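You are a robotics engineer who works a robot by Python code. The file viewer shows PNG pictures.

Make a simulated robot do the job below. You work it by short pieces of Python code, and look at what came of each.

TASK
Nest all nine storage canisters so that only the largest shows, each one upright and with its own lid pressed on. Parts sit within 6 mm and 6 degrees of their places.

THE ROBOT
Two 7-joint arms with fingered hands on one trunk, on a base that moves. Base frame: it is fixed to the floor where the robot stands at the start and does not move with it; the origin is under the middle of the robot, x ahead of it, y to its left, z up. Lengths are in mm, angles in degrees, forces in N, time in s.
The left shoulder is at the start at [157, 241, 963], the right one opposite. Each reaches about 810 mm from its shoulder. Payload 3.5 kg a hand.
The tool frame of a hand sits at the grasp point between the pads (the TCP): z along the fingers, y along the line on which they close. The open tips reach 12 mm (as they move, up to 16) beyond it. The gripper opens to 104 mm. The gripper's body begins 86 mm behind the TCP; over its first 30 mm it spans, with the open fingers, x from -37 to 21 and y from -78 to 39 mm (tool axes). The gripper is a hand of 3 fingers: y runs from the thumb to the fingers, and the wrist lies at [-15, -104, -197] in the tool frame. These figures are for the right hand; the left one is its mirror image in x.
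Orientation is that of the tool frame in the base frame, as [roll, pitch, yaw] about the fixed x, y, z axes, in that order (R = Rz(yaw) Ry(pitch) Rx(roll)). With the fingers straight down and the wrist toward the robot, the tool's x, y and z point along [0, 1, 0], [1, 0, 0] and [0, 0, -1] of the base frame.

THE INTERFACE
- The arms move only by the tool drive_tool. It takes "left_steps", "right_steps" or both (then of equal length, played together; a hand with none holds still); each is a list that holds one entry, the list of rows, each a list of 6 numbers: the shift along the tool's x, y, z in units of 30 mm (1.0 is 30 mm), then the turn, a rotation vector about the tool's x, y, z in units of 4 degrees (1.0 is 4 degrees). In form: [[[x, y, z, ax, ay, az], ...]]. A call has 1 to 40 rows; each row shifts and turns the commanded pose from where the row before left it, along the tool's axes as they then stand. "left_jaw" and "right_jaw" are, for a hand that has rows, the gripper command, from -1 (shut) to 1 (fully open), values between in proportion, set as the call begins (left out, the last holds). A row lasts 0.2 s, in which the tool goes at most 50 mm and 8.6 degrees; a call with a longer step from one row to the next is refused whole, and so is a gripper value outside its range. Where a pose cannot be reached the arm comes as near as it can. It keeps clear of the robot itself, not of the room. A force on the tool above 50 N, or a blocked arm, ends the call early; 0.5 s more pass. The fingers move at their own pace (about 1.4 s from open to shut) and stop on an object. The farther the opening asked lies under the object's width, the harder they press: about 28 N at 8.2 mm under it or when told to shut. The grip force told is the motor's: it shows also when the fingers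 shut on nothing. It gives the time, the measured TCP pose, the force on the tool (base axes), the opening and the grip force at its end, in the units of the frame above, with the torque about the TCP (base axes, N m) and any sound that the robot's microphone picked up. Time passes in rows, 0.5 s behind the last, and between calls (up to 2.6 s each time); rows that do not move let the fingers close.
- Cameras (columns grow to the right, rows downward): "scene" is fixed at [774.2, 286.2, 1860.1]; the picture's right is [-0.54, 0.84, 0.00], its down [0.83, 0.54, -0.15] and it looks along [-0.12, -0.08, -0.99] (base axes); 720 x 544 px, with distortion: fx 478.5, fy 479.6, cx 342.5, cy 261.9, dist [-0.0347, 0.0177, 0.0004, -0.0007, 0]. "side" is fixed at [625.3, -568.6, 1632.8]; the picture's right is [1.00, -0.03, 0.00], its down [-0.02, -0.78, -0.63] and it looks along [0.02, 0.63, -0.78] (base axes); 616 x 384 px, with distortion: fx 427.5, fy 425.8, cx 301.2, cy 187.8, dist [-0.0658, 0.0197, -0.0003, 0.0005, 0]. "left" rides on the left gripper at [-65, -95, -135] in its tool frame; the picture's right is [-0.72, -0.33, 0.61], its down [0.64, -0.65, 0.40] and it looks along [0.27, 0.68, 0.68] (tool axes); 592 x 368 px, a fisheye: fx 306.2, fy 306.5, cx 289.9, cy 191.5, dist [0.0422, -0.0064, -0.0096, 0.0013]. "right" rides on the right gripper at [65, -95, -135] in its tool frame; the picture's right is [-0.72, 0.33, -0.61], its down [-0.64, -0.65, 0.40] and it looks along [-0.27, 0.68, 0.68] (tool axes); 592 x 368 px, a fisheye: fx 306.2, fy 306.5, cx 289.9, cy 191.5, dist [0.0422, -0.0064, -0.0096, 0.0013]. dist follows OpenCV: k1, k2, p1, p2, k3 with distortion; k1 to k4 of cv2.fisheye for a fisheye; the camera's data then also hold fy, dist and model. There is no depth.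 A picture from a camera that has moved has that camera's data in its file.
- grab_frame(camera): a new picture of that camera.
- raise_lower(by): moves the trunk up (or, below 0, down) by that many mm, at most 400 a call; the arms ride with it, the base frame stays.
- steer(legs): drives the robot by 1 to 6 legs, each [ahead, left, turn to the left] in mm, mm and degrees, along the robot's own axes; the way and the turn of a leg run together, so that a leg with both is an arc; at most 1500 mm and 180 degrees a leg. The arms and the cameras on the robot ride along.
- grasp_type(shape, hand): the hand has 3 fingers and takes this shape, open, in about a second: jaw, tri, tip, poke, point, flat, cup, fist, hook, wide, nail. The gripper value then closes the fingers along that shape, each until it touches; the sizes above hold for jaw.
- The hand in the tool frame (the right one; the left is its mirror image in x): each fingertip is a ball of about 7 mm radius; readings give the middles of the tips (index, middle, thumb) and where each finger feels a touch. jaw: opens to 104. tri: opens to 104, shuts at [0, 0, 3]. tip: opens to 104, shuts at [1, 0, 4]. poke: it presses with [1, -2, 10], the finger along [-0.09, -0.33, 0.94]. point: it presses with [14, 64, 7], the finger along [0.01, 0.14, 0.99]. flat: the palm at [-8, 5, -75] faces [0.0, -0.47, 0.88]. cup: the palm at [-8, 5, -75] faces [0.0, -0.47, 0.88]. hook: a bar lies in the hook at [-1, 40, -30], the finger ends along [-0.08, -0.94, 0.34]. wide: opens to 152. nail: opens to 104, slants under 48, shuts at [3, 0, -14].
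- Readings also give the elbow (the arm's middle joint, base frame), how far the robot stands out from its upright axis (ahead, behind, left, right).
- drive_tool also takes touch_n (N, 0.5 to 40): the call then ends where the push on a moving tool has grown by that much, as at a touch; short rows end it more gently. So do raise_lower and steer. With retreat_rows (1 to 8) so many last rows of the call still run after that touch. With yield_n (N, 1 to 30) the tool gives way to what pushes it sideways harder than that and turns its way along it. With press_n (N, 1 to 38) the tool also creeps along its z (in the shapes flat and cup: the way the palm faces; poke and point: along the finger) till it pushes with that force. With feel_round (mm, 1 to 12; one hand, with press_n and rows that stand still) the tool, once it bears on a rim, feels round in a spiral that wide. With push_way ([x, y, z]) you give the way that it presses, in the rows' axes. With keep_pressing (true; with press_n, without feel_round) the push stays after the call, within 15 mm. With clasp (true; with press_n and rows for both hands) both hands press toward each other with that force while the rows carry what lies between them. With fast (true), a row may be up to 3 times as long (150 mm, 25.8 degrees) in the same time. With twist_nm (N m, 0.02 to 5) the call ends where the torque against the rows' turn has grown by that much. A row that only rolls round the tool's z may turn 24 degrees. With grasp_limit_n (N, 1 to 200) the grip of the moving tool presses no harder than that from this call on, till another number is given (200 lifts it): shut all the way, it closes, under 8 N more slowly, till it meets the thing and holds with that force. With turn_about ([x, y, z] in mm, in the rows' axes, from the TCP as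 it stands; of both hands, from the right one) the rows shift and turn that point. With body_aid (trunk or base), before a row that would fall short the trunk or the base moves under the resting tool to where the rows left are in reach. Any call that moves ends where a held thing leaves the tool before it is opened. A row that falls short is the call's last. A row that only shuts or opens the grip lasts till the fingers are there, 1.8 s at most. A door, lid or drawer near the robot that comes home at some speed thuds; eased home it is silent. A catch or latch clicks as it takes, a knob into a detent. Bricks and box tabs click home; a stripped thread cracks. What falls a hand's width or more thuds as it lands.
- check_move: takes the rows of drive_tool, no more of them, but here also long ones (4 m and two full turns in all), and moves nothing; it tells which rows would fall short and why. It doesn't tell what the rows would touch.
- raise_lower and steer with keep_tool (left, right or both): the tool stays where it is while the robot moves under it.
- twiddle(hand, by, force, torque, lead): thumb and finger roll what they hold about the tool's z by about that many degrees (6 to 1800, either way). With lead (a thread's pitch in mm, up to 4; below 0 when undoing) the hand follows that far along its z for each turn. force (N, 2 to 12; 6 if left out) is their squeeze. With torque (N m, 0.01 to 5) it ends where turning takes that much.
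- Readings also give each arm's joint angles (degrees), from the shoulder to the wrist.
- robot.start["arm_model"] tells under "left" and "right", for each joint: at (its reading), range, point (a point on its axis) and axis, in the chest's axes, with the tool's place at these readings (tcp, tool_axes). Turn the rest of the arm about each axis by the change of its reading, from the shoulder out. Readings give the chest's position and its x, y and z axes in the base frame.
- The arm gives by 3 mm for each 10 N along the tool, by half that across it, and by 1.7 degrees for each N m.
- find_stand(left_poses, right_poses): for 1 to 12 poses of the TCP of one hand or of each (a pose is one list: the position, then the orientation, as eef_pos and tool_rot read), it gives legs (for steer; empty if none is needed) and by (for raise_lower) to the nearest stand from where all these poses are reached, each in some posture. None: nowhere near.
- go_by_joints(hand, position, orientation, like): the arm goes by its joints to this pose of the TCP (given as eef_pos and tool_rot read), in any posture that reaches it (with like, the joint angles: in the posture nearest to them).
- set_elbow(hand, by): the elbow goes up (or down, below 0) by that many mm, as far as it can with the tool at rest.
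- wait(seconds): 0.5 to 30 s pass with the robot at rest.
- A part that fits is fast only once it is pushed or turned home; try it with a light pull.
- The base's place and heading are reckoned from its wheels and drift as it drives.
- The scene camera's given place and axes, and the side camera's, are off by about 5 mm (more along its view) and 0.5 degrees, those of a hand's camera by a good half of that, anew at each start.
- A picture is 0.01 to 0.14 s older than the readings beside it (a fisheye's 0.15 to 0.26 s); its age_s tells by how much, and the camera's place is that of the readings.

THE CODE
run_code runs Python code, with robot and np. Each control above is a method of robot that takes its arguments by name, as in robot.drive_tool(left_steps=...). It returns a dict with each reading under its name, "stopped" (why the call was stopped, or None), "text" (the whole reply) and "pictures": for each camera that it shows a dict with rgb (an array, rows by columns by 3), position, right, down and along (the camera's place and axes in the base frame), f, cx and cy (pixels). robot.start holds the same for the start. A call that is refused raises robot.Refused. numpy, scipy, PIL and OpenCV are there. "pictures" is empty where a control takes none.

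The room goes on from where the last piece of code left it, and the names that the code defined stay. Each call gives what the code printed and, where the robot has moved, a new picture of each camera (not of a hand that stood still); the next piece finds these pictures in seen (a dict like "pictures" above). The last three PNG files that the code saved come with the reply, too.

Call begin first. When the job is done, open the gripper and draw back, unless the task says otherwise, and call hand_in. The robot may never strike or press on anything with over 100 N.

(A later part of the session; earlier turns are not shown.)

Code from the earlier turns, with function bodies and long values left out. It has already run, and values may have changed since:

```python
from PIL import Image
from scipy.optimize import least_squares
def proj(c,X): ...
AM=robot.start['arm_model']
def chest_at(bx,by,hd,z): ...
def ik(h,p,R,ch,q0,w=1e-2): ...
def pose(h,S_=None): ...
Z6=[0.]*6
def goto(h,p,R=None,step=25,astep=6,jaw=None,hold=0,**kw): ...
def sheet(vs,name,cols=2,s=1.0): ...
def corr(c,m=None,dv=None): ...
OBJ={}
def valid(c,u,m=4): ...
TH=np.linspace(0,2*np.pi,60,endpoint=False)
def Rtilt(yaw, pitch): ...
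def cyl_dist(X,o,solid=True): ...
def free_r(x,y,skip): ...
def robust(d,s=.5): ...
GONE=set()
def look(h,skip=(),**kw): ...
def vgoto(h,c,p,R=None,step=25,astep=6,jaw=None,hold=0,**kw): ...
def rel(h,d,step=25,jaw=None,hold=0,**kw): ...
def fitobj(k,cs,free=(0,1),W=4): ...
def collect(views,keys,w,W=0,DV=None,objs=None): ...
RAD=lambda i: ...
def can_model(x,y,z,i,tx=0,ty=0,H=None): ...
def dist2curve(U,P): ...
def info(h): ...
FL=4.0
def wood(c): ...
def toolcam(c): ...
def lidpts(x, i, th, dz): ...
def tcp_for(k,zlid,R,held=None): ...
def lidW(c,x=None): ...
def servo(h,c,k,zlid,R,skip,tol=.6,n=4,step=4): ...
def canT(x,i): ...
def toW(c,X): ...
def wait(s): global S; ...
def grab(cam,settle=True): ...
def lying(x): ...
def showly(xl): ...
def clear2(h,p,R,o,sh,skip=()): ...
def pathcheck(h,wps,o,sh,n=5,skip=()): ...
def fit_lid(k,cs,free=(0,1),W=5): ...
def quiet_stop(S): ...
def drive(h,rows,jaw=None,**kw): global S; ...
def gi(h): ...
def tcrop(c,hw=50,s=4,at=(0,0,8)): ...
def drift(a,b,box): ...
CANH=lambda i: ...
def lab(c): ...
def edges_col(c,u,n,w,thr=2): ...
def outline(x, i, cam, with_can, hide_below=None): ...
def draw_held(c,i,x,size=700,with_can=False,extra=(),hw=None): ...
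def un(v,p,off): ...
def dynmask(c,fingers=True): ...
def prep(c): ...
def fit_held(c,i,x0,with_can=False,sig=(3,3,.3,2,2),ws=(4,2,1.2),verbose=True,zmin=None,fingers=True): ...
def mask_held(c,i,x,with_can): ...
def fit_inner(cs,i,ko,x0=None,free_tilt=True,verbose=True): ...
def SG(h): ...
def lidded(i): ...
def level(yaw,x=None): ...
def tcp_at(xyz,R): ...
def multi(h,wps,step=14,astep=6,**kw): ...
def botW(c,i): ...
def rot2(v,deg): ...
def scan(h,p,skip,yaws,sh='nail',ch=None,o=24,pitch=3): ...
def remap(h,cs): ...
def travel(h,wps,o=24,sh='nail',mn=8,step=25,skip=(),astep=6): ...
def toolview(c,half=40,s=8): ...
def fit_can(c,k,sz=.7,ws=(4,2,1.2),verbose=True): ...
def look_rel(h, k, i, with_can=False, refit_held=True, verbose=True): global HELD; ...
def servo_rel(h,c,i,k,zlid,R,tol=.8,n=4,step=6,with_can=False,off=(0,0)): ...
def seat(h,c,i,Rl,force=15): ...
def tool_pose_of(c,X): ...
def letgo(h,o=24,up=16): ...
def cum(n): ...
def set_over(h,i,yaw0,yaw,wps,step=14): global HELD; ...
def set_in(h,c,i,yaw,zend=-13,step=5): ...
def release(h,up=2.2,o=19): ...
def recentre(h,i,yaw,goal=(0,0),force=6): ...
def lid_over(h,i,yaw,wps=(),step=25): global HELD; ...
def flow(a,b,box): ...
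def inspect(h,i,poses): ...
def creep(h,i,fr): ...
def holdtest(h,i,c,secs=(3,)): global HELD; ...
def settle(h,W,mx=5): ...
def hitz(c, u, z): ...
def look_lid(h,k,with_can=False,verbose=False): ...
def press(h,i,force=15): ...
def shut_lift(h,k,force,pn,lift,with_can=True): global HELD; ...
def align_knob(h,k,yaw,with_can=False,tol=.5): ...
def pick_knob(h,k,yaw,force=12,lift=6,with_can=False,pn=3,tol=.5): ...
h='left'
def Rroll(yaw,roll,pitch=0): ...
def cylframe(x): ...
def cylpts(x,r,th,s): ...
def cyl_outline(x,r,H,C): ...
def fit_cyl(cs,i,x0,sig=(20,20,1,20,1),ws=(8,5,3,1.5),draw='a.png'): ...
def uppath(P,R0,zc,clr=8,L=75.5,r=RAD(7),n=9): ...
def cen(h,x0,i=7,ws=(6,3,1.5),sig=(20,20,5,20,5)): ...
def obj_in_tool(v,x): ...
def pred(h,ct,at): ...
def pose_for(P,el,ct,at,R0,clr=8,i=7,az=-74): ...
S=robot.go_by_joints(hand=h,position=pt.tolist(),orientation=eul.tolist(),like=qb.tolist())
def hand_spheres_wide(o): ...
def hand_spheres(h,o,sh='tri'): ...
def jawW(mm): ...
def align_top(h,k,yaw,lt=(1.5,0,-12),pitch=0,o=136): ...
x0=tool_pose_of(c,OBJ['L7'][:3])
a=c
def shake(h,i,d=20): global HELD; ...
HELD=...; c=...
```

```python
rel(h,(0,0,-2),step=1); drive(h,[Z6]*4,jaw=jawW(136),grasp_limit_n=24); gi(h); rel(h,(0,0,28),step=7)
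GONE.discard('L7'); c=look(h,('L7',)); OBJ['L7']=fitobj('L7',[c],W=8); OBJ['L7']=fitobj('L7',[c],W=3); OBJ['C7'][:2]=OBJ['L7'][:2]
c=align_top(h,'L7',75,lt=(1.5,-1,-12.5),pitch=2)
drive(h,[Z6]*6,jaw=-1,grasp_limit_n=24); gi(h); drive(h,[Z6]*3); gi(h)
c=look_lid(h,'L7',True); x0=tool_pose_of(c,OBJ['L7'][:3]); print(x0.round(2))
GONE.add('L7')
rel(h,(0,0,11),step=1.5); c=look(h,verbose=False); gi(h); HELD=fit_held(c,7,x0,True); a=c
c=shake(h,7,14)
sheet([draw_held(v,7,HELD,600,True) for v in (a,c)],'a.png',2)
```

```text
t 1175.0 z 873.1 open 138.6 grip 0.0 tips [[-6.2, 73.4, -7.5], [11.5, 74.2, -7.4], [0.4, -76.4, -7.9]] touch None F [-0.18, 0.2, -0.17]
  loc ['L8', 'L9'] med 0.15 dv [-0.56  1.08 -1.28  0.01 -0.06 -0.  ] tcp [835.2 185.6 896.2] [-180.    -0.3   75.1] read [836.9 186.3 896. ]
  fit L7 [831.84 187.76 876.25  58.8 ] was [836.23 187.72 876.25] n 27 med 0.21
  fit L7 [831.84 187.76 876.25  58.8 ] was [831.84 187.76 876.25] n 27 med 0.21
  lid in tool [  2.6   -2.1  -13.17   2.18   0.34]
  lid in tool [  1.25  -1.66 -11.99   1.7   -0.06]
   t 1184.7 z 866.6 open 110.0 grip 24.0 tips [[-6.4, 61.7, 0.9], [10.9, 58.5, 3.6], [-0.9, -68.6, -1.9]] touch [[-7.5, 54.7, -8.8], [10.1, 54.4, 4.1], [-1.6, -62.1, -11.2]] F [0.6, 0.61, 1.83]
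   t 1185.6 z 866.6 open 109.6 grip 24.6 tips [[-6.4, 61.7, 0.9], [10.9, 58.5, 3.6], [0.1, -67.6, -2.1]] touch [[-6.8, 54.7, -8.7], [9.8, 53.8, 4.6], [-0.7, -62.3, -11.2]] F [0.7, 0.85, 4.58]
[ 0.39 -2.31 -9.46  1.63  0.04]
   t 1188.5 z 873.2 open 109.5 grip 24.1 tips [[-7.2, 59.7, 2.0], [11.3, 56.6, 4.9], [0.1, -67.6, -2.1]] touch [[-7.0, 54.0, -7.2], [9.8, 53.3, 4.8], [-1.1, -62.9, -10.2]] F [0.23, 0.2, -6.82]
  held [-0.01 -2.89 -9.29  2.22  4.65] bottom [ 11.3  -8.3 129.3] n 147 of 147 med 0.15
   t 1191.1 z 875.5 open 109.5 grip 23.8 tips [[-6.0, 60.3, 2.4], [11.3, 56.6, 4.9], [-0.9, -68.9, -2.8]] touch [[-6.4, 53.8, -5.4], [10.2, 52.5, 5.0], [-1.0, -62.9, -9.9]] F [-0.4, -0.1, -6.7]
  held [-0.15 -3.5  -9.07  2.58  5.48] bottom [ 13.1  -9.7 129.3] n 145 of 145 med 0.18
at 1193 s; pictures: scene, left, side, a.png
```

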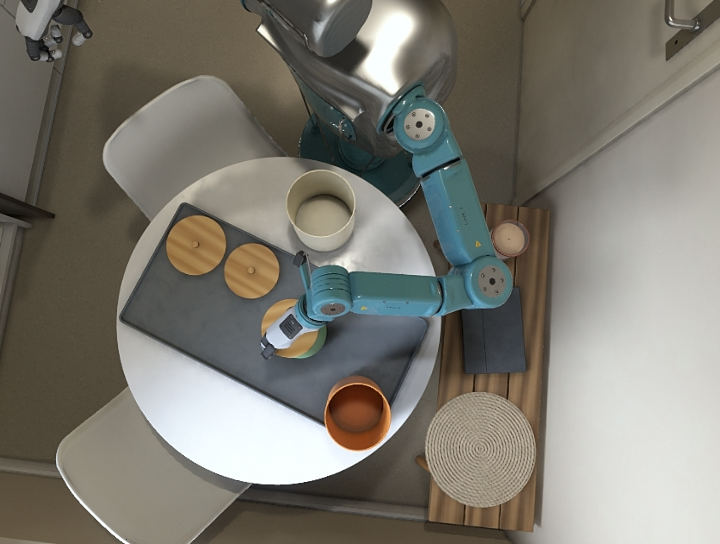

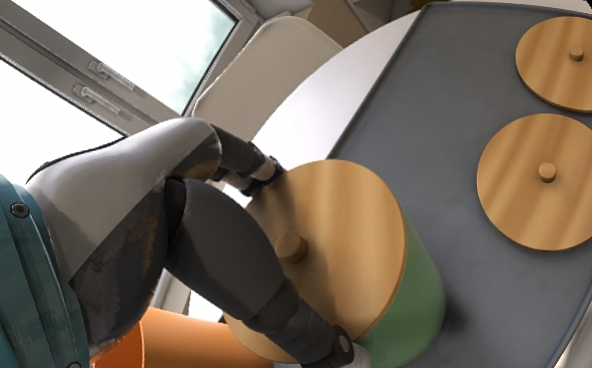

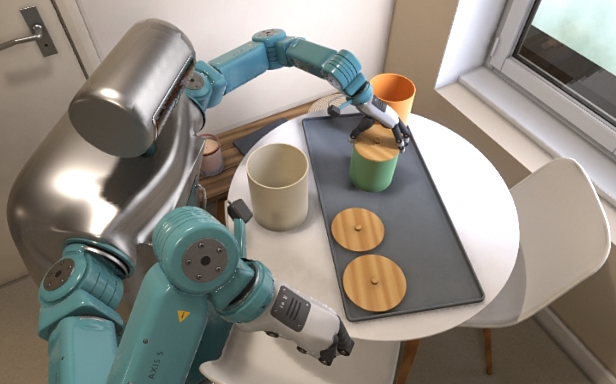

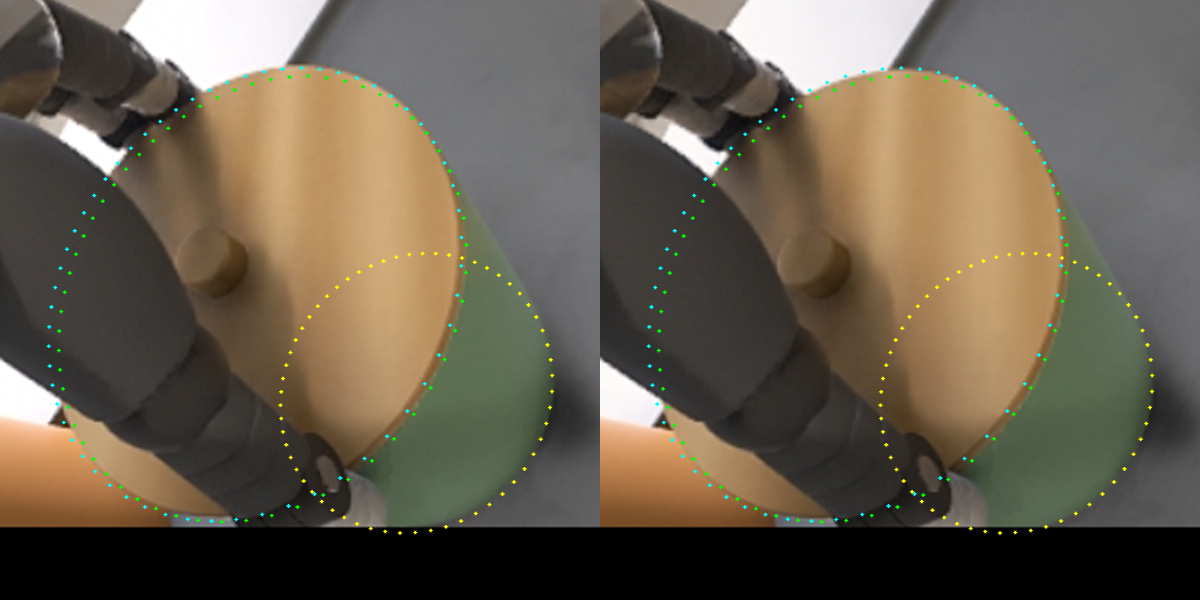

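```python
def put_back(h,k,W,o=136,force=24):
    rel(h,(0,0,-18),step=1.2,touch_n=4); settle(h,W,mx=9)
    drive(h,[Z6]*4,jaw=jawW(o),grasp_limit_n=force); gi(h); rel(h,(0,0,30),step=7)
    GONE.discard(k); c=look(h,(k,)); OBJ[k]=fitobj(k,[c],W=14); OBJ[k]=fitobj(k,[c],W=3); OBJ['C'+k[1]][:2]=OBJ[k][:2]
def grip_top(h,k,yaw,lt,pitch,force=24,o=136,lift=11):
    global HELD
    i=int(k[1]); c=align_top(h,k,yaw,lt=lt,pitch=pitch,o=o)
    drive(h,[Z6]*6,jaw=-1,grasp_limit_n=force); gi(h); drive(h,[Z6]*3); gi(h)
    c=look_lid(h,k,True); x0=tool_pose_of(c,OBJ[k][:3]); print('  shut',x0.round(2))
    GONE.add(k)
    rel(h,(0,0,lift),step=1.5); c=look(h,verbose=False); gi(h); HELD=fit_held(c,i,x0,True,ws=(7,4,2,1.2),sig=(3,3,1,3,3)); return c
put_back(h,'L7',6.7)
a=grip_top(h,'L7',75,(4.5,-1,-13.5),0.5)
c=shake(h,7,14)
sheet([draw_held(v,7,HELD,600,True) for v in (a,c)],'a.png',2)
```

```text
!! stopped in row 6 (left hand): the force on the tool changed by as much as was asked []
  down 1.5 F [0.0, 0.0, -3.2] z 871.6
  down 3.0 F [0.0, 0.7, -2.3] z 871.0
   t 1198.2 z 871.1 open 136.1 grip 0.1 tips [[-5.9, 74.5, -6.5], [11.0, 75.0, -6.0], [0.1, -76.7, -7.8]] touch None F [-0.08, 0.28, -1.07]
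  loc ['L8', 'L9'] med 0.15 dv [-0.71  0.85 -0.85  0.02  0.    0.03] tcp [832.  187.3 900. ] [178.2  -0.1  75. ] read [834.3 186.2 899.6]
  fit L7 [830.25 188.96 876.25  58.8 ] was [831.84 187.76 876.25] n 26 med 0.18
  fit L7 [830.25 188.96 876.25  58.8 ] was [830.25 188.96 876.25] n 26 med 0.18
  lid in tool [  4.15   0.19 -14.16   0.67  -0.01]
  lid in tool [  4.72  -1.49 -12.95   0.32   0.39]
   t 1208.9 z 866.0 open 109.9 grip 23.7 tips [[-6.2, 61.8, 1.4], [10.8, 58.7, 4.0], [-0.9, -66.9, -1.8]] touch [[-7.2, 54.3, -10.0], [9.9, 54.3, 4.2], [-0.9, -60.8, -11.2]] F [0.16, -0.06, 3.46]
   t 1209.6 z 866.1 open 109.2 grip 24.4 tips [[-6.5, 61.3, 2.2], [10.8, 58.7, 4.0], [-0.1, -68.1, -2.8]] touch [[-5.8, 53.5, -10.4], [10.8, 54.6, 3.5], [-0.4, -61.5, -10.6]] F [-0.81, -0.15, 7.4]
  shut [ 4.66 -2.62 -9.63  0.4   0.21]
   t 1212.5 z 872.8 open 109.1 grip 24.3 tips [[-6.4, 58.0, 3.1], [11.2, 59.0, 4.8], [1.1, -68.8, -3.9]] touch [[-6.3, 52.4, -8.5], [10.6, 53.4, 5.4], [0.8, -64.5, -5.1]] F [-0.41, -0.09, -3.62]
  held [ 5.73 -4.95 -7.15 -1.62 -0.06] bottom [  5.6  -1.  131.9] n 176 of 178 med 0.13
   !! stopped in row 12 (left hand): the held thing left the tool; the commanded pose is now the measured one []
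   t 1215.8 z 892.5 open 70.2 grip 24.3 tips [[-6.1, 31.3, 3.8], [11.1, 34.3, 3.4], [0.8, -43.6, 5.0]] touch [[-4.9, 28.4, 5.1], [10.4, 30.3, 4.0], [0.8, -45.3, 8.6]] F [1.3, -0.2, 8.7]
Traceback (most recent call last):
  File "code149", line 14, in <module>
    c=shake(h,7,14)
  File "code146", line 6, in shake
    multi(h,W,step=d+.1); gi(h); assert not S['stopped']
                                        ^^^^^^^^^^^^^^^^
AssertionError
at 1216 s; pictures: scene, left, side
```

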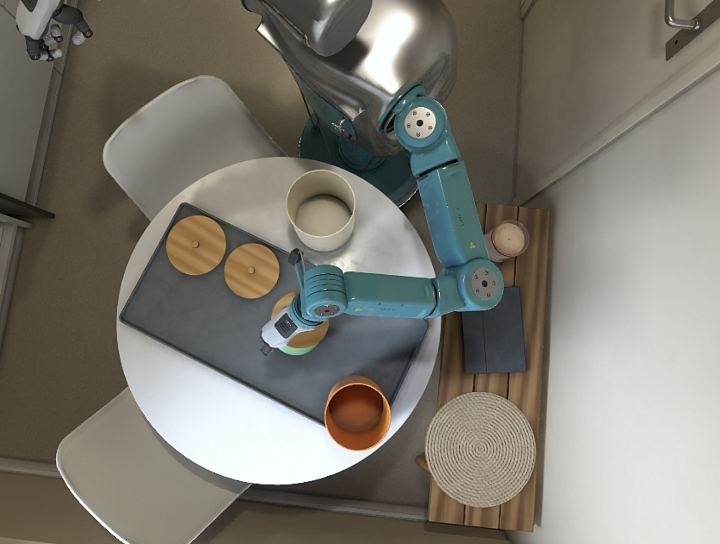

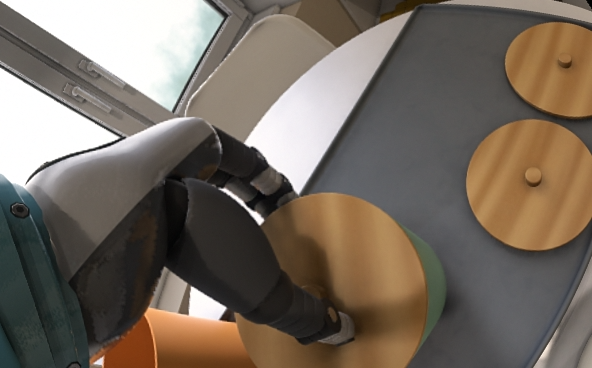

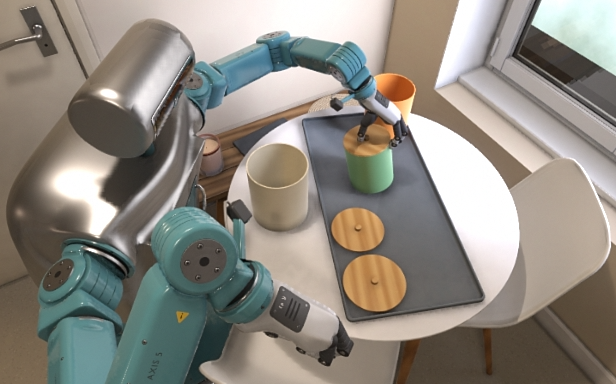

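```python
for o_ in (72,77,83,90,98,108,120,136):
    drive(h,[Z6]*2,jaw=jawW(o_),grasp_limit_n=10); gi(h)
rel(h,(0,0,12),step=3); gi(h)
```

```text
t 1218.2 z 900.6 open 77.7 grip 0.0 tips [[-6.5, 43.8, 4.1], [11.2, 43.3, 4.3], [0.2, -51.7, 2.5]] touch [None, None, [1.8, -52.8, 7.9]] F [2.36, -1.1, 12.8]
   t 1219.5 z 900.4 open 78.4 grip 0.1 tips [[-5.4, 44.6, 3.6], [10.6, 44.6, 3.6], [0.3, -46.3, 2.9]] touch None F [0.25, 0.29, 0.08]
   t 1220.3 z 900.3 open 84.1 grip 0.0 tips [[-6.4, 48.7, 4.5], [11.2, 47.8, 3.6], [-0.7, -49.6, 2.6]] touch None F [-0.11, 0.05, -0.23]
   t 1221.1 z 900.2 open 91.8 grip 0.0 tips [[-6.0, 52.6, 4.1], [10.6, 51.7, 3.5], [0.2, -53.3, 3.2]] touch None F [-0.08, -0.24, 0.23]
   t 1222.1 z 900.2 open 97.0 grip 0.1 tips [[-5.4, 56.2, 3.5], [10.4, 56.4, 3.0], [0.2, -57.0, 2.4]] touch None F [-0.09, -0.16, -0.05]
   t 1227.5 z 900.1 open 101.8 grip 0.1 tips [[-6.3, 57.4, 3.1], [10.2, 60.2, 3.2], [-0.3, -62.2, -0.7]] touch None F [-0.09, -0.05, -0.06]
   t 1228.9 z 900.1 open 115.7 grip 0.0 tips [[-5.9, 66.5, -0.1], [12.1, 67.1, -0.9], [0.5, -67.2, -3.2]] touch None F [0.12, -0.18, -0.2]
   t 1229.9 z 900.1 open 136.5 grip 0.1 tips [[-6.4, 73.7, -8.2], [10.7, 74.8, -5.9], [-0.1, -76.0, -7.9]] touch None F [-0.02, 0.03, -0.06]
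   t 1231.1 z 897.9 open 136.5 grip 0.2 tips [[-6.4, 73.7, -8.2], [10.7, 74.8, -5.9], [-0.1, -76.0, -7.9]] touch None F [-0.4, 0.7, -0.5]
at 1231 s; pictures: scene, left, side
```

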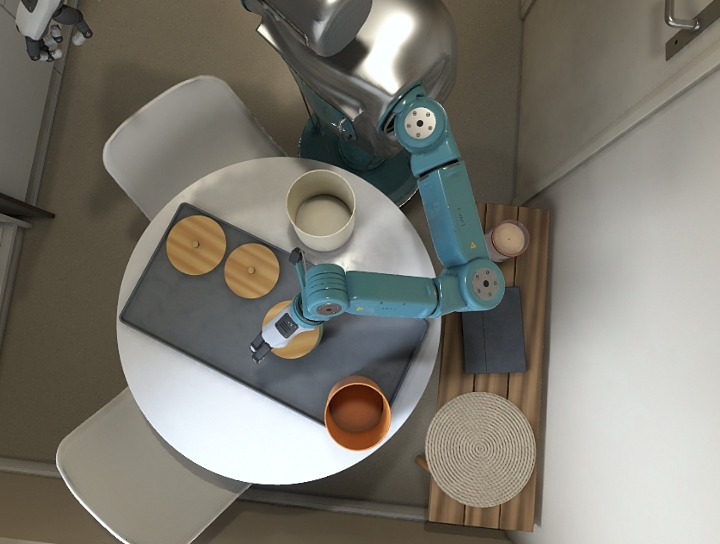

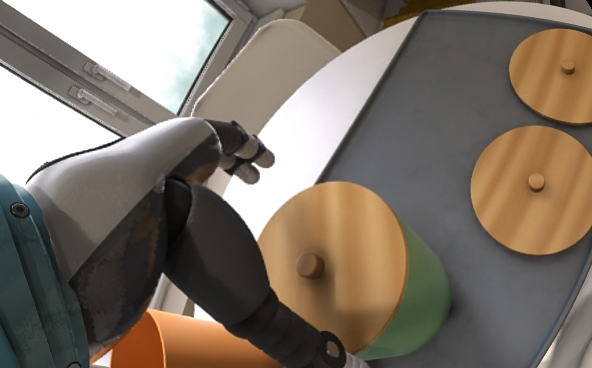

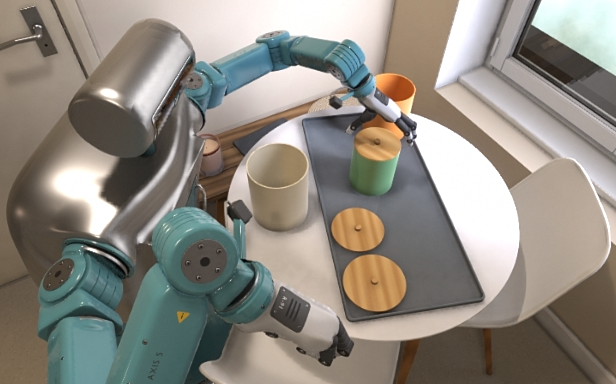

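```python
rel(h,(0,0,60),step=12)
GONE.discard('L7'); c=look(h,('L7',)); OBJ['L7']=fitobj('L7',[c],W=14); OBJ['L7']=fitobj('L7',[c],W=3); OBJ['C7'][:2]=OBJ['L7'][:2]
print(S['chest position'],S['right_joint angles'],S['right_eef_pos'])
QL=np.array([90,60,-50,100,60,-85,35.]); QR=np.array([90,60,-50,100,60,-85,35.])
lo,hi=np.array(AM['left']['range']).T
def reach(h,p,R,ch,q0):
    q,e=ik(h,np.array(p,float),R,ch,q0,w=3e-2); lo,hi=np.array(AM[h]['range']).T
    return (round(float(min((q-lo).min(),(hi-q).min()))) if e<1.5 else -round(e)),q
for bx,by,hd in [(210,-8,-11.6),(120,10,-11.6),(80,20,-11.6),(40,30,-11.6),(80,20,0),(40,30,0),(0,0,0)]:
    ch=chest_at(bx,by,hd,1030); print('stand',bx,by,hd)
    for nm,hh,ps,Rs in [('C8in','left',[(900,397,865),(900,397,1050)],[Rtilt(y,0) for y in (30,50,70,90,110)]),
                   ('C9top','left',[(584,100,1050),(584,100,865)],[Rtilt(y,0) for y in (-10,10,30,50,70,90)]),
                   ('side7','left',[(831,188,850),(831,188,1035)],[Rroll(y,-72) for y in (75,90,105,120,135,150)]),
                   ('sideC9','left',[(584,100,1035),(584,100,928)],[Rroll(y,-72) for y in (45,60,75,90,105,120,135)]),
                   ('Rknob','right',[(584,100,960),(584,100,872)],[Rtilt(y,3) for y in (90,110,130,150,170)])]:
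        print('   ',nm,[min(reach(hh,p,R,ch,QL)[0] for p in ps) for R in Rs])
```

```text
loc ['L8', 'L9'] med 0.13 dv [-0.38  0.97 -0.24  0.07  0.03 -0.06] tcp [829.9 182.  959.5] [-179.7    0.1   74.6] read [832.3 182.4 958.5]
  fit L7 [832.11 190.56 876.25  58.8 ] was [830.25 188.96 876.25] n 47 med 0.13
  fit L7 [832.11 190.56 876.25  58.8 ] was [832.11 190.56 876.25] n 47 med 0.13
[318.0, -30.8, 1032.5] [129.4, 56.0, -58.7, 113.0, 85.5, -115.4, 61.3] [631.7, -385.1, 1093.1]
stand 210 -8 -11.6
    C8in [-16, 11, 16, 16, 12]
    C9top [1, -30, -57, -79, -89, -81]
    side7 [36, 37, 23, 11, 1, -2]
    sideC9 [12, 1, -37, -77, -117, -146, -186]
    Rknob [-5, 2, 9, 13, 14]
stand 120 10 -11.6
    C8in [-68, -40, -16, 19, 27]
    C9top [7, 12, 4, -9, -20, -17]
    side7 [37, 55, 42, 30, 22, 20]
    sideC9 [30, 18, 6, -26, -69, -109, -115]
    Rknob [3, 8, 14, 16, 14]
stand 80 20 -11.6
    C8in [-92, -64, -41, -24, -17]
    C9top [6, 12, 13, 7, 2, 1]
    side7 [34, 53, 52, 39, 32, 28]
    sideC9 [36, 26, 13, 1, -41, -79, -88]
    Rknob [4, 10, 15, 16, 13]
stand 40 30 -11.6
    C8in [-117, -89, -66, -50, -44]
    C9top [4, 12, 15, 12, 3, 1]
    side7 [-15, 50, 64, 50, 42, 34]
    sideC9 [33, 36, 22, 9, -10, -44, -52]
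    Rknob [6, 11, 14, 15, 10]
stand 80 20 0
    C8in [-115, -88, -65, -50, -45]
    C9top [6, 14, 17, 14, 6, 1]
    side7 [-15, 46, 54, 46, 35, 33]
    sideC9 [34, 36, 22, 9, -6, -36, -38]
    Rknob [1, 10, 22, 30, 31]
stand 40 30 0
    C8in [-141, -114, -92, -78, -73]
    C9top [5, 14, 18, 16, 9, 1]
    side7 [-43, 16, 46, 44, 39, 37]
    sideC9 [30, 45, 31, 18, 8, 1, 1]
    Rknob [5, 14, 25, 32, 30]
stand 0 0 0
    C8in [-177, -150, -128, -113, -108]
    C9top [2, 11, 17, 18, 12, 3]
    side7 [-79, -35, 27, 46, 37, 35]
    sideC9 [21, 38, 43, 28, 17, 9, 6]
    Rknob [10, 20, 25, 25, 21]
at 1233 s; pictures: scene, left, side
```

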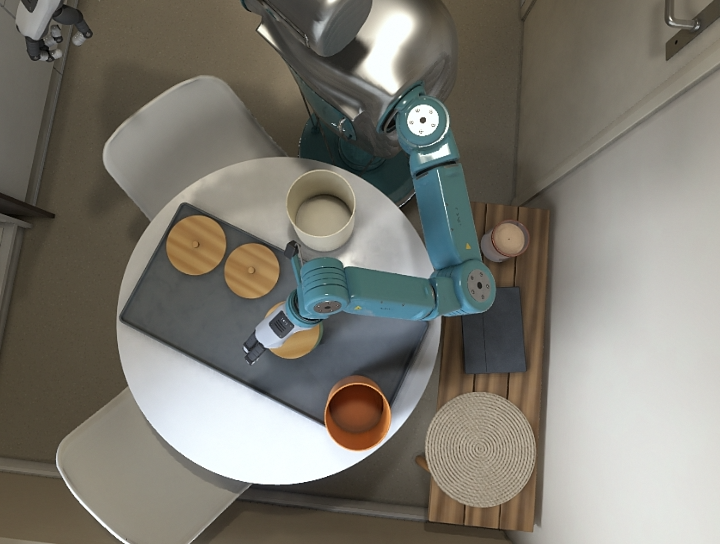

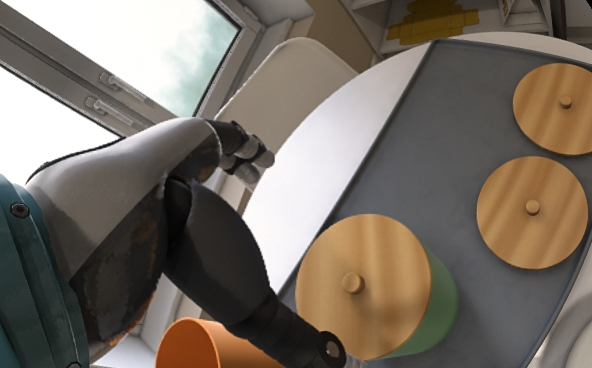

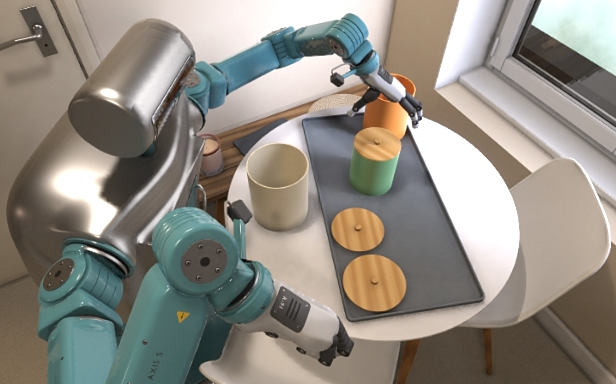

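```python
o=OBJ['C8']; yaw=75; R=Rtilt(yaw,0)
drive(h,[Z6]*3,jaw=jawW(68),grasp_limit_n=24)
travel(h,[((o[0]-10,o[1]+30,965),R)],o=70,sh='wide')
c=look(h,('C8',)); OBJ['C8']=fitobj('C8',[c],W=4); o=OBJ['C8']
vgoto(h,c,o[:3]-R@[2,2,0]+[0,0,30],R,step=8,touch_n=2); assert not S['stopped']
c=look(h,('C8',)); x=fit_can(c,'C8'); c['vis']=(c['vis'][0]+o[:3]-x,c['vis'][1])
vgoto(h,c,o[:3]-R@[2,2,0]+[0,0,-28],R,step=4,touch_n=1.5); gi(h); assert not S['stopped']
for o_ in (82,88,94,100):
    drive(h,[Z6]*3,jaw=jawW(o_)); gi(h)
```

```text
[((60.4, 'C8', 0), 0)] ['every row is in reach']
  loc ['L7'] med 0.09 dv [ 0.04  1.17  0.11  0.06  0.01 -0.09] tcp [889.  425.9 966.5] [-180.    -0.3   75. ] read [888.8 424.3 967.2]
  fit C8 [900.84 397.1  889.36  62.7   65.15] was [900.7  396.76 889.36] n 92 med 0.28
  loc ['L7'] med 0.12 dv [ 0.31  0.49 -0.68 -0.03 -0.08 -0.01] tcp [899.  395.4 917.7] [179.7   0.1  75.1] read [899.4 395.1 918.8]
  can C8 moved [-0.76 -0.79  0.15] n 197 39 med 0.16
   t 1245.3 z 862.2 open 67.8 grip 0.0 tips [[-5.8, 41.0, 4.2], [11.0, 40.5, 3.7], [-0.1, -41.5, 3.6]] touch [None, [12.9, 63.2, -29.0], None] F [-0.3, 0.2, 0.5]
   t 1246.8 z 862.1 open 81.5 grip 0.1 tips [[-6.2, 48.3, 3.9], [10.8, 46.5, 4.4], [-0.1, -44.9, 3.6]] touch [None, [13.5, 67.0, -29.3], [0.1, -56.7, -18.1]] F [-0.69, 0.08, 0.15]
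   t 1248.1 z 860.9 open 96.6 grip 19.5 tips [[-5.9, 50.8, 3.8], [10.0, 47.0, 4.3], [-0.1, -48.5, 4.4]] touch [None, [12.6, 66.3, -29.3], [-0.3, -57.4, -18.0]] F [0.08, 0.53, -0.3]
   !! stopped in row 2 (left hand): the held thing left the tool; the commanded pose is now the measured one []
   t 1249.0 z 860.8 open 93.1 grip 0.0 tips [[-5.2, 54.4, 4.1], [11.3, 49.7, 4.7], [1.1, -48.0, 5.0]] touch [None, [12.9, 67.9, -29.2], [-2.8, -56.5, 2.2]] F [0.05, 0.33, -0.18]
   t 1251.1 z 860.7 open 94.7 grip 0.8 tips [[-5.2, 54.4, 4.1], [10.5, 51.9, 5.4], [1.1, -48.0, 5.0]] touch [None, [12.9, 67.4, -29.7], [-2.2, -55.8, 2.4]] F [-0.12, 0.1, -0.45]
at 1251 s; pictures: scene, left, side
```

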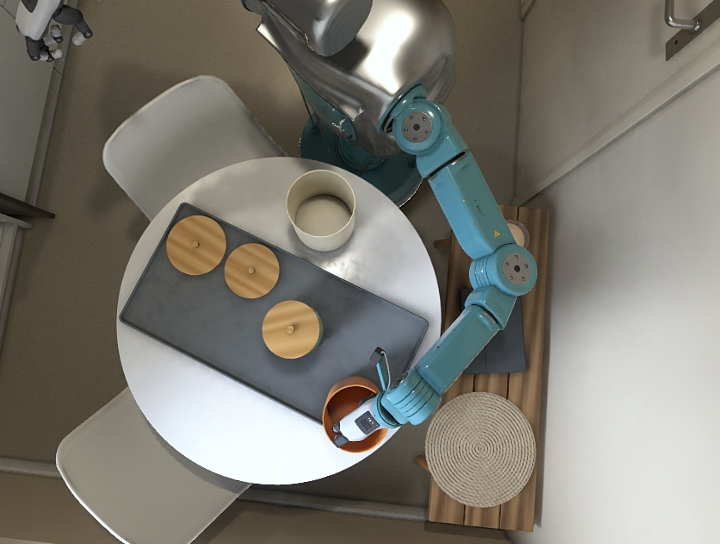

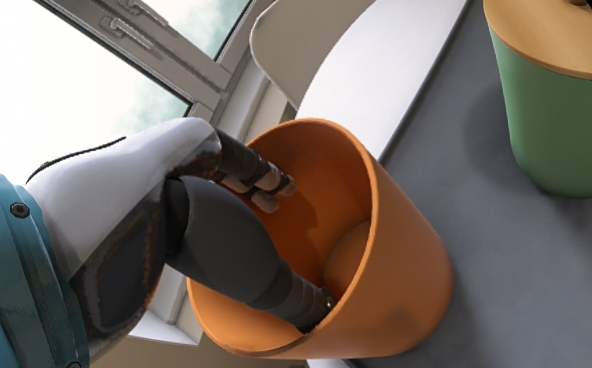

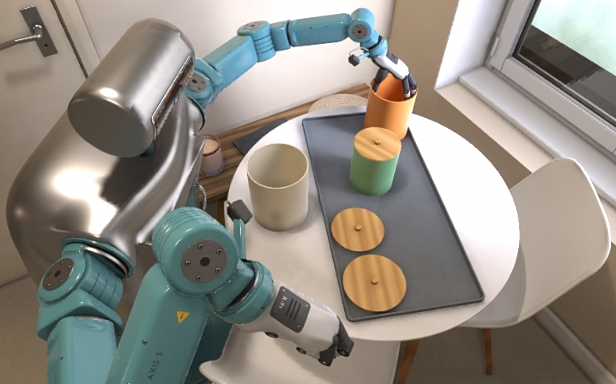

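```python
for o_ in (108,116):
    drive(h,[Z6]*3,jaw=jawW(o_)); gi(h); print(S['left_ft_torque'])
rel(h,(0,0,7),step=1.5); wait(.5); gi(h); print(S['left_ft_torque'])
def fit_open(c,i,x0,sig=(5,5,5,4,4),ws=(8,4,2,1.2)):
    # open canister held in the tool: x = rim centre in tool + tilt
    y=np.array(x0,float); y[2]-=FL; prep(c); tc=toolcam(c); m=dict(c); m['mask']=dynmask(c); y0=y.copy()
    for w in ws:
        th,dz,kind=outline(y,i,c['cam'],True); dz=np.maximum(dz,FL)
        u=proj(tc,lidpts(y,i,th,dz)); t=proj(tc,lidpts(y,i,th+1e-3*(kind==0),dz+.1*(kind==1)))-u; t/=np.linalg.norm(t,axis=1)[:,None]; n=np.stack([t[:,1],-t[:,0]],1)
        ok=valid(m,u); e,g=edges_col(c,u[ok],n[ok],w); th,dz,e,n=th[ok][g],dz[ok][g],e[g],n[ok][g]
        s=least_squares(lambda z:np.r_[robust(((proj(tc,lidpts(z,i,th,dz))-e)*n).sum(1)),(z-y0)/np.array(sig)],y); y=s.x
    print('  open can (as lid top)',y.round(2),'bottom',lidpts(y,i,TH,FL+CANH(i)).mean(0).round(1),'n',len(e),'med',np.median(np.abs(s.fun[:-5])).round(2)); return y
c=look(h,('C8',),verbose=False); HELD=fit_open(c,8,[4,5,-28,0,0])
Image.fromarray(draw_held(c,8,HELD,800,True)).save('a.png')
```

```text
t 1256.9 z 860.7 open 98.4 grip 0.1 tips [[-6.1, 57.3, 2.4], [10.2, 56.9, 3.9], [-2.0, -46.6, 5.0]] touch [None, [12.3, 69.4, -16.0], [-3.5, -52.8, 6.4]] F [-1.32, 0.0, -0.5]
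[-0.03, 0.04, -0.02]
   t 1262.8 z 860.7 open 104.9 grip 0.0 tips [[-5.6, 65.4, -0.7], [11.7, 59.9, 3.4], [0.6, -45.4, 5.3]] touch [[-9.3, 70.8, -1.9], [13.8, 72.4, -14.3], [0.1, -51.5, 5.9]] F [-0.35, 0.04, -0.88]
[0.01, -0.09, 0.01]
   t 1264.9 z 868.8 open 101.4 grip 0.1 tips [[-5.8, 63.2, 1.2], [11.7, 59.9, 3.4], [1.8, -45.3, 4.8]] touch [[-10.7, 71.4, 4.1], [13.0, 73.2, -13.4], [-0.6, -52.5, 3.6]] F [-0.11, -0.14, -1.85]
[0.0, 0.01, 0.01]
  open can (as lid top) [  5.37  13.74 -34.68   3.14  -2.09] bottom [ -0.3   5.1 121.8] n 209 med 0.14
at 1265 s; pictures: scene, left, side, a.png
```

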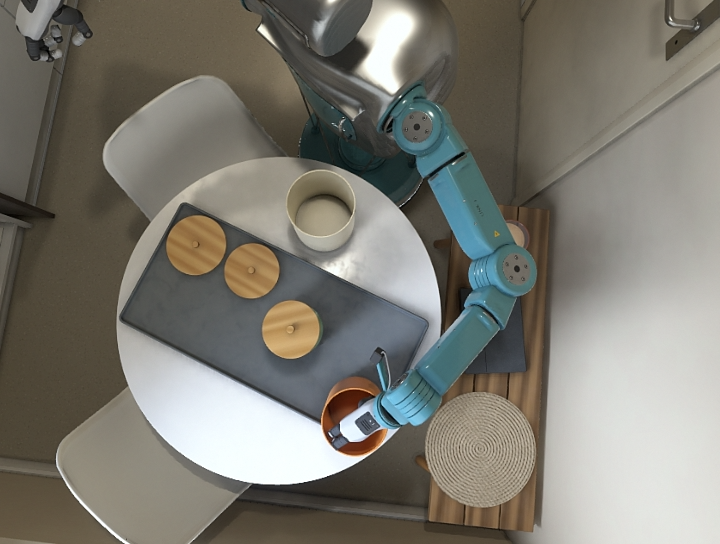

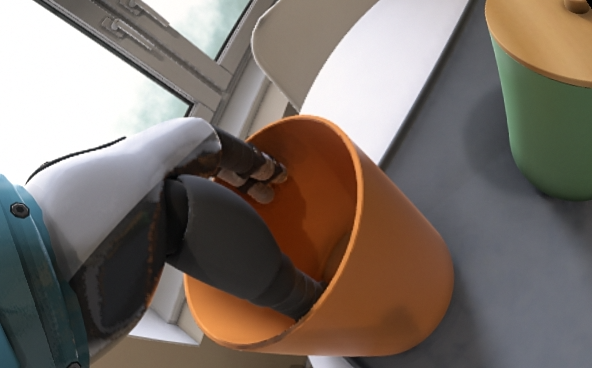

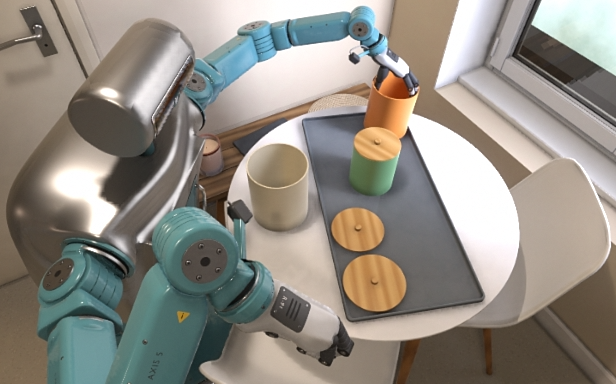

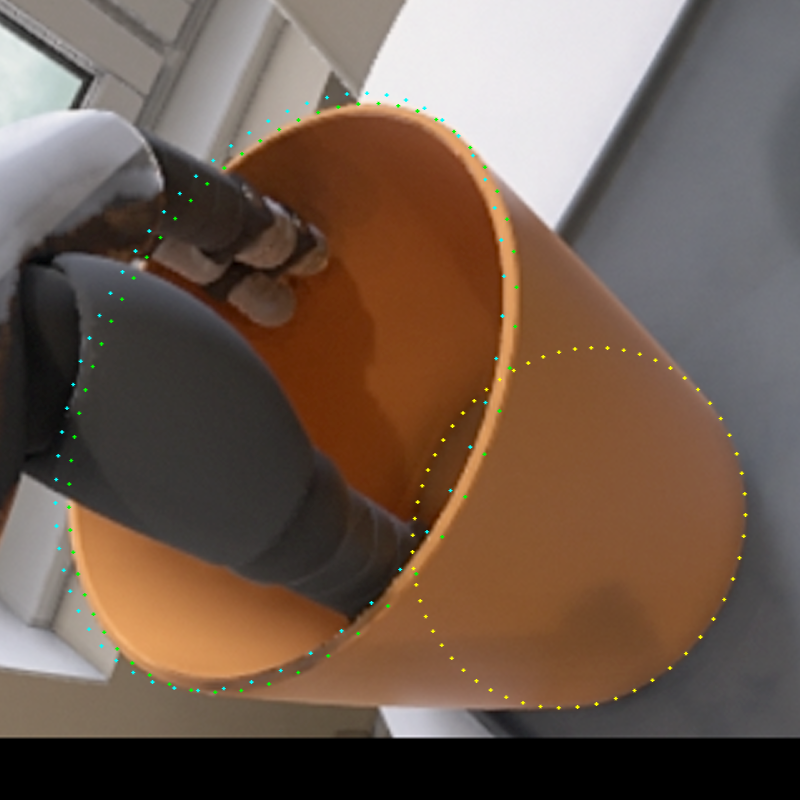

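```python
GONE.add('C8'); Rl=level(75)
p0,R0=pose(h); top=p0+R0@HELD[:3]; print(top)
W=[(tcp_at((top[0]-8,top[1]-3,top[2]-1),Rl),Rl),(tcp_at((765,340,top[2]-2),level(60)),level(60))]
m,ok=pathcheck(h,W,110,'wide',n=3); assert ok and m>10
multi(h,W,step=6,astep=1.5); gi(h); assert not S['stopped']
c=look(h,verbose=False); HELD=fit_open(c,8,HELD+[0,0,FL,0,0],ws=(4,2,1.2)); a=c
p0,R0=pose(h); d=16
multi(h,[(p0+np.array(v),R0) for v in [(0,d,0),(0,d,0),(0,0,0),(0,0,0),(d,0,0),(d,0,0),(0,0,0),(0,0,0),(0,0,d*.7),(0,0,d*.7),(0,0,0),(0,0,0)]],step=d+.1); gi(h)
wait(3); c=look(h,verbose=False); gi(h); HELD=fit_open(c,8,HELD+[0,0,FL,0,0],ws=(4,2,1.2))
sheet([draw_held(v,8,HELD,600,True) for v in (a,c)],'a.png',2)
```

```text
[911.24100252 396.17103955 903.3901988 ]
[((134.3, 'C9', 0), 0), ((134.3, 'C9', 0), 0)] ['every row is in reach']
   t 1271.7 z 865.9 open 104.9 grip 0.1 tips [[-6.4, 65.8, -1.4], [11.0, 61.1, 2.8], [1.8, -45.3, 4.8]] touch [[-9.4, 71.0, 0.1], [12.6, 73.4, -13.4], [1.7, -51.4, 3.7]] F [0.2, 0.1, -1.8]
  open can (as lid top) [  6.19  14.24 -34.37   3.95  -2.16] bottom [  0.3   3.4 122. ] n 207 med 0.11
   t 1275.5 z 865.8 open 104.9 grip 0.0 tips [[-5.8, 63.9, -0.2], [11.0, 61.1, 2.8], [1.8, -45.3, 4.8]] touch [[-10.3, 71.0, 4.1], [13.6, 73.6, -13.9], [1.7, -51.9, 3.1]] F [-0.1, -0.1, -1.9]
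   t 1279.0 z 865.8 open 105.3 grip 0.0 tips [[-6.0, 64.6, -1.7], [11.0, 61.1, 2.8], [1.8, -45.3, 4.8]] touch [[-9.6, 71.4, 3.4], [12.4, 73.7, -14.4], [1.5, -52.7, 4.1]] F [0.19, 0.1, -2.39]
  open can (as lid top) [  6.12  14.6  -34.08   4.3   -2.55] bottom [ -0.8   2.8 122.2] n 208 med 0.12
at 1279 s; pictures: scene, left, side, a.png
```

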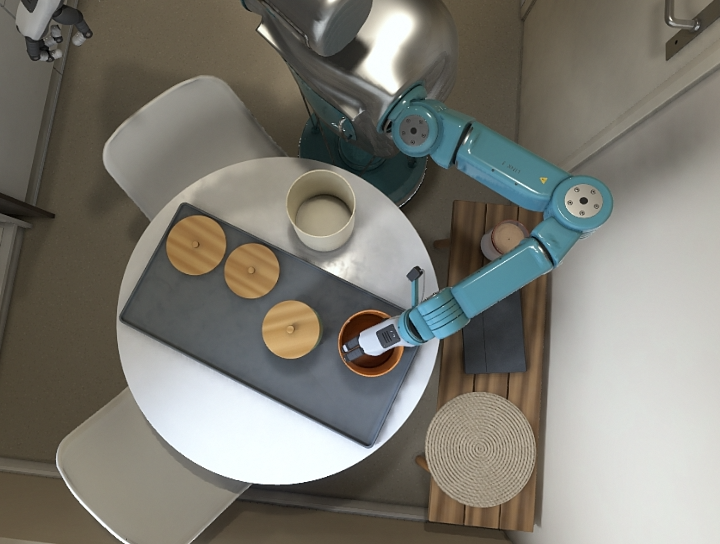

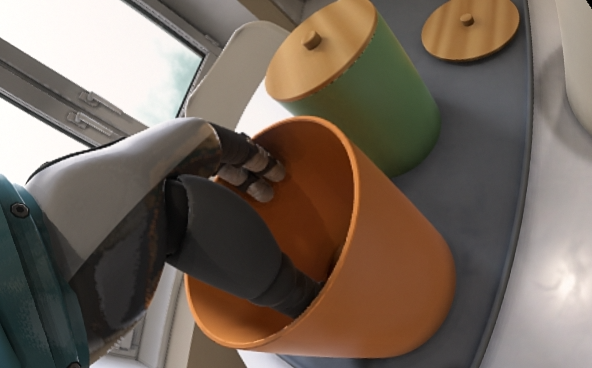

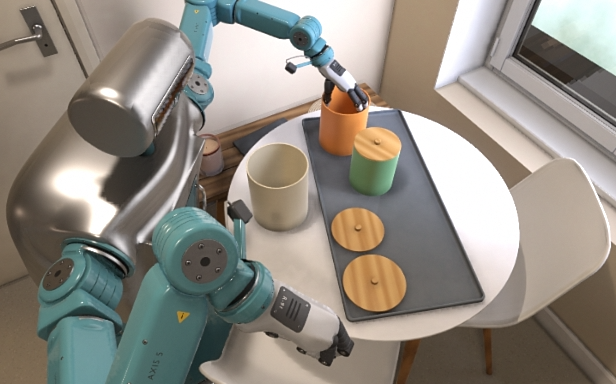

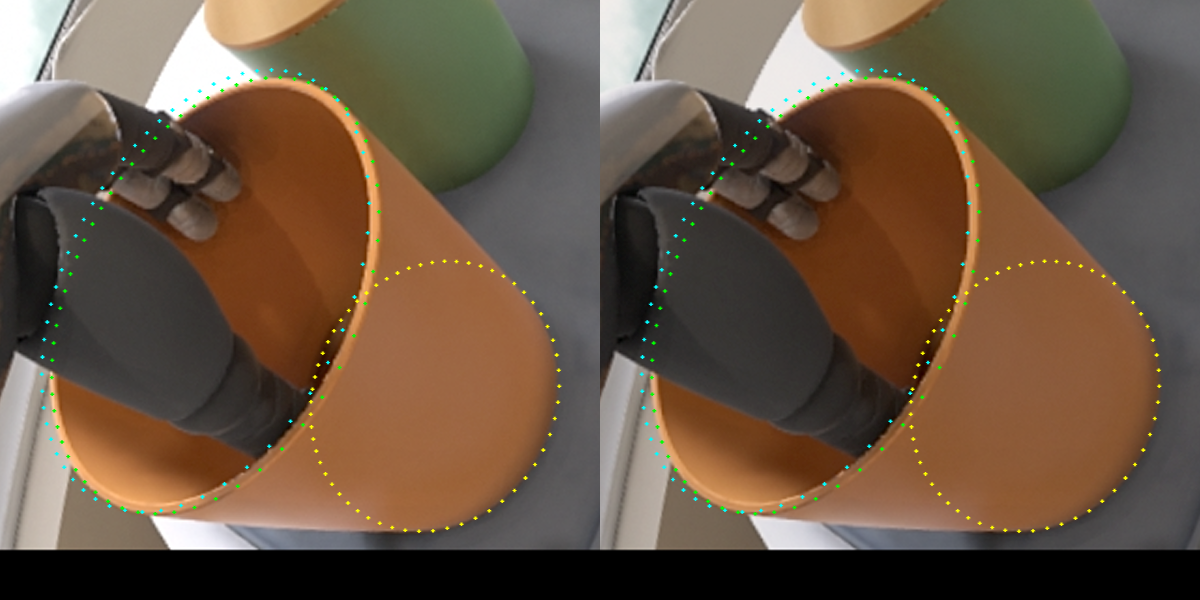

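```python
p0,R0=pose(h); top=p0+R0@HELD[:3]; Rl=level(60)
goto(h,tcp_at(top,Rl),Rl,step=2,astep=1)
rel(h,(0,0,-12),step=1,touch_n=1.5); gi(h); settle(h,2.1,mx=3)
for o_ in (96,80,62): drive(h,[Z6]*3,jaw=jawW(o_)); gi(h)
c=look(h,verbose=False); x=fit_open(c,8,HELD+[0,-4,FL,-2,1],ws=(8,4,2,1.2)); p,R=c['vis']; t=p+R@x[:3]; print(t)
OBJ['C8'][:2]=t[:2]; GONE.discard('C8')
p0,R0=pose(h); goto(h,p0+R0@[x[0]-2,x[1]-7,0],R0,step=2)
rel(h,(0,0,40),step=4,touch_n=1.5); gi(h); rel(h,(0,0,80),step=15)
c=look(h,('C8',)); OBJ['C8']=fitobj('C8',[c],W=8); OBJ['C8']=fitobj('C8',[c],W=3)
```

```text
!! stopped in row 5 (left hand): the force on the tool changed by as much as was asked []
   t 1283.4 z 861.5 open 105.7 grip 0.2 tips [[-6.1, 64.6, -1.2], [11.7, 62.1, 1.7], [1.0, -46.4, 5.0]] touch [[-10.2, 71.4, 2.2], [12.0, 73.6, -14.5], [-0.3, -52.9, 3.8]] F [0.2, 0.1, -0.3]
  down 1.5 F [-1.4, -0.3, 1.6] z 861.1
   !! stopped in row 3 (left hand): the held thing left the tool; the commanded pose is now the measured one []
   t 1285.9 z 861.3 open 94.9 grip 0.1 tips [[-6.2, 53.6, 4.9], [11.1, 52.0, 5.2], [-0.3, -50.2, 3.8]] touch [None, [11.5, 68.0, -9.9], [-2.8, -58.1, 1.6]] F [0.36, -0.23, 1.0]
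   !! stopped in row 3 (left hand): the held thing left the tool; the commanded pose is now the measured one []
   t 1287.3 z 860.9 open 80.4 grip 0.0 tips [[-5.1, 46.7, 4.0], [11.5, 47.0, 4.1], [-1.0, -47.3, 3.4]] touch [None, None, [0.5, -57.9, -20.3]] F [0.45, -0.39, 0.21]
   t 1288.4 z 861.1 open 59.4 grip 0.0 tips [[-5.7, 37.3, 4.2], [11.3, 37.3, 4.0], [-0.1, -36.5, 3.1]] touch None F [0.11, -0.32, 0.09]
  open can (as lid top) [  5.4    7.88 -34.71   5.02  -2.64] bottom [ -1.8  -5.9 121.4] n 139 med 0.14
[759.14438759 343.78732367 896.10687542]
   t 1292.0 z 900.2 open 61.8 grip 0.0 tips [[-5.6, 38.0, 4.2], [10.8, 37.9, 3.9], [-0.2, -38.8, 2.3]] touch None F [0.1, -0.3, -0.2]
  loc ['C9', 'L7', 'L8', 'L9'] med 0.11 dv [-0.    0.2   0.8   0.02 -0.14  0.05] tcp [755.8 347.2 980.6] [175.8  -2.3  60.1] read [756.5 346.3 980.9]
  fit C8 [759.04 344.24 889.36  62.7   65.15] was [759.14 343.79 889.36] n 105 med 0.22
  fit C8 [759.04 344.24 889.36  62.7   65.15] was [759.04 344.24 889.36] n 105 med 0.22
at 1294 s; pictures: scene, left, side
```

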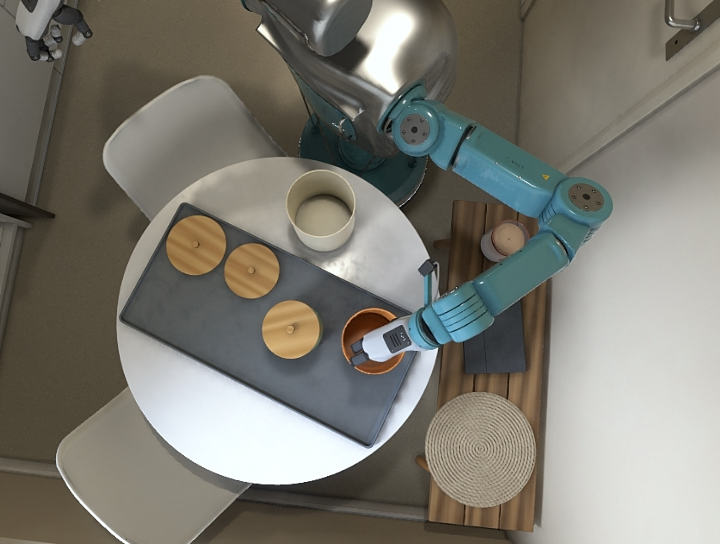

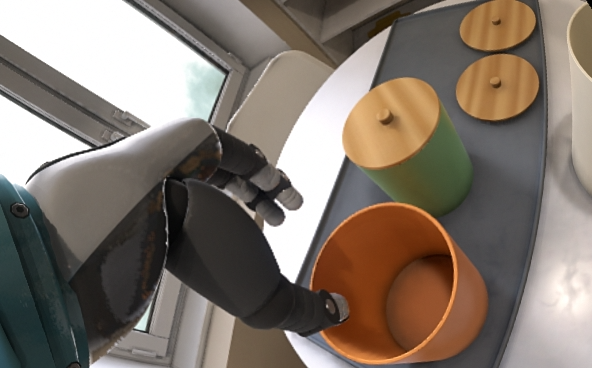

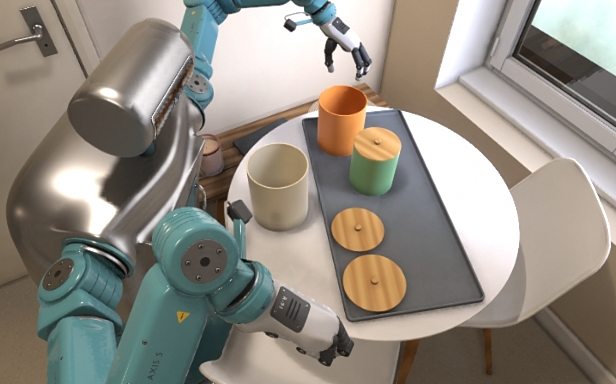

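```python
sc=grab('scene',False); cc=corr(sc)
for u in [(519,100),(517,190),(545,215),(537,520)]: print(u,hitz(cc,np.array(u,float),0).round(0),hitz(cc,np.array(u,float),430).round(0))
ch=chest_at(70,22,-3,1030)
print([min(reach('left',p,Rtilt(y,0),ch,QL)[0] for p in [(759,344,860),(759,344,1050)]) for y in (10,30,50,70,90)])
travel(h,[((810,190,1080),Rtilt(60,0))],o=62,sh='wide')
print(S['left_elbow'],S['stands out'])
bx,by,hd=S['robot x, y, heading']; d=rot2(np.array([70-bx,22-by]),-(hd+(-3-hd)/2)); print(d)
S=robot.steer(legs=[[float(d[0]),float(d[1]),float(-3-hd)]],touch_n=8); print(S['text'])
```

```text
(519, 100) [-415.  372.] [-140.  352.]
(517, 190) [-75. 558.] [122. 495.]
(545, 215) [-47. 704.] [143. 608.]
(537, 520) [ 964. 1253.] [ 920. 1030.]
[-30, -3, 16, 19, 17]
[((100.7, 'C8', 0), 0)] ['every row is in reach']
[617.6, 392.8, 1062.5] [619.0, 240.0, 551.0, 552.0]
[-142.67716022   11.96778807]
t: 1299.9
left_eef_pos: [633.1, 309.6, 1080.2]
left_tool_rot: [179.8, 0.1, 69.2]
left_contact_force: [0.5, -0.6, 0.3]
left_ft_torque: [0.04, -0.03, 0.02]
left_opening: 61.9
left_gripper_force: 0.0
left_shape: wide
left_fingertips: [[-5.6, 38.0, 4.2], [10.8, 37.9, 3.9], [-0.2, -38.8, 2.3]]
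left_joint angles: [110.5, 54.5, -41.4, 97.6, 82.8, -106.1, 20.4]
left_elbow: [410.4, 480.6, 1059.1]
right_eef_pos: [543.8, -285.9, 1093.9]
right_tool_rot: [-180.0, -0.1, 77.0]
right_contact_force: [-0.1, 0.9, -0.5]
right_ft_torque: [-0.03, 0.03, -0.01]
right_opening: 23.7
right_gripper_force: 0.0
right_shape: nail
right_fingertips: [[2.1, 18.7, -13.8], [-7.7, -3.9, -47.1], [3.2, -19.5, -14.7]]
right_joint angles: [128.7, 56.3, -59.0, 113.4, 85.2, -114.9, 61.4]
right_elbow: [347.0, -469.8, 1113.3]
trunk travel left (down, up): [-130.0, 624.0]
robot x, y, heading: [71.1, 21.6, -3.1]
stands out: [619.0, 240.0, 551.0, 551.0]
chest position: [180.4, 18.2, 1037.4]
chest axes: [[0.9522, -0.0451, -0.3022], [0.0472, 0.9989, -0.0005], [0.3018, -0.0138, 0.9533]]
at 1300 s; pictures: scene, right, left, side
```

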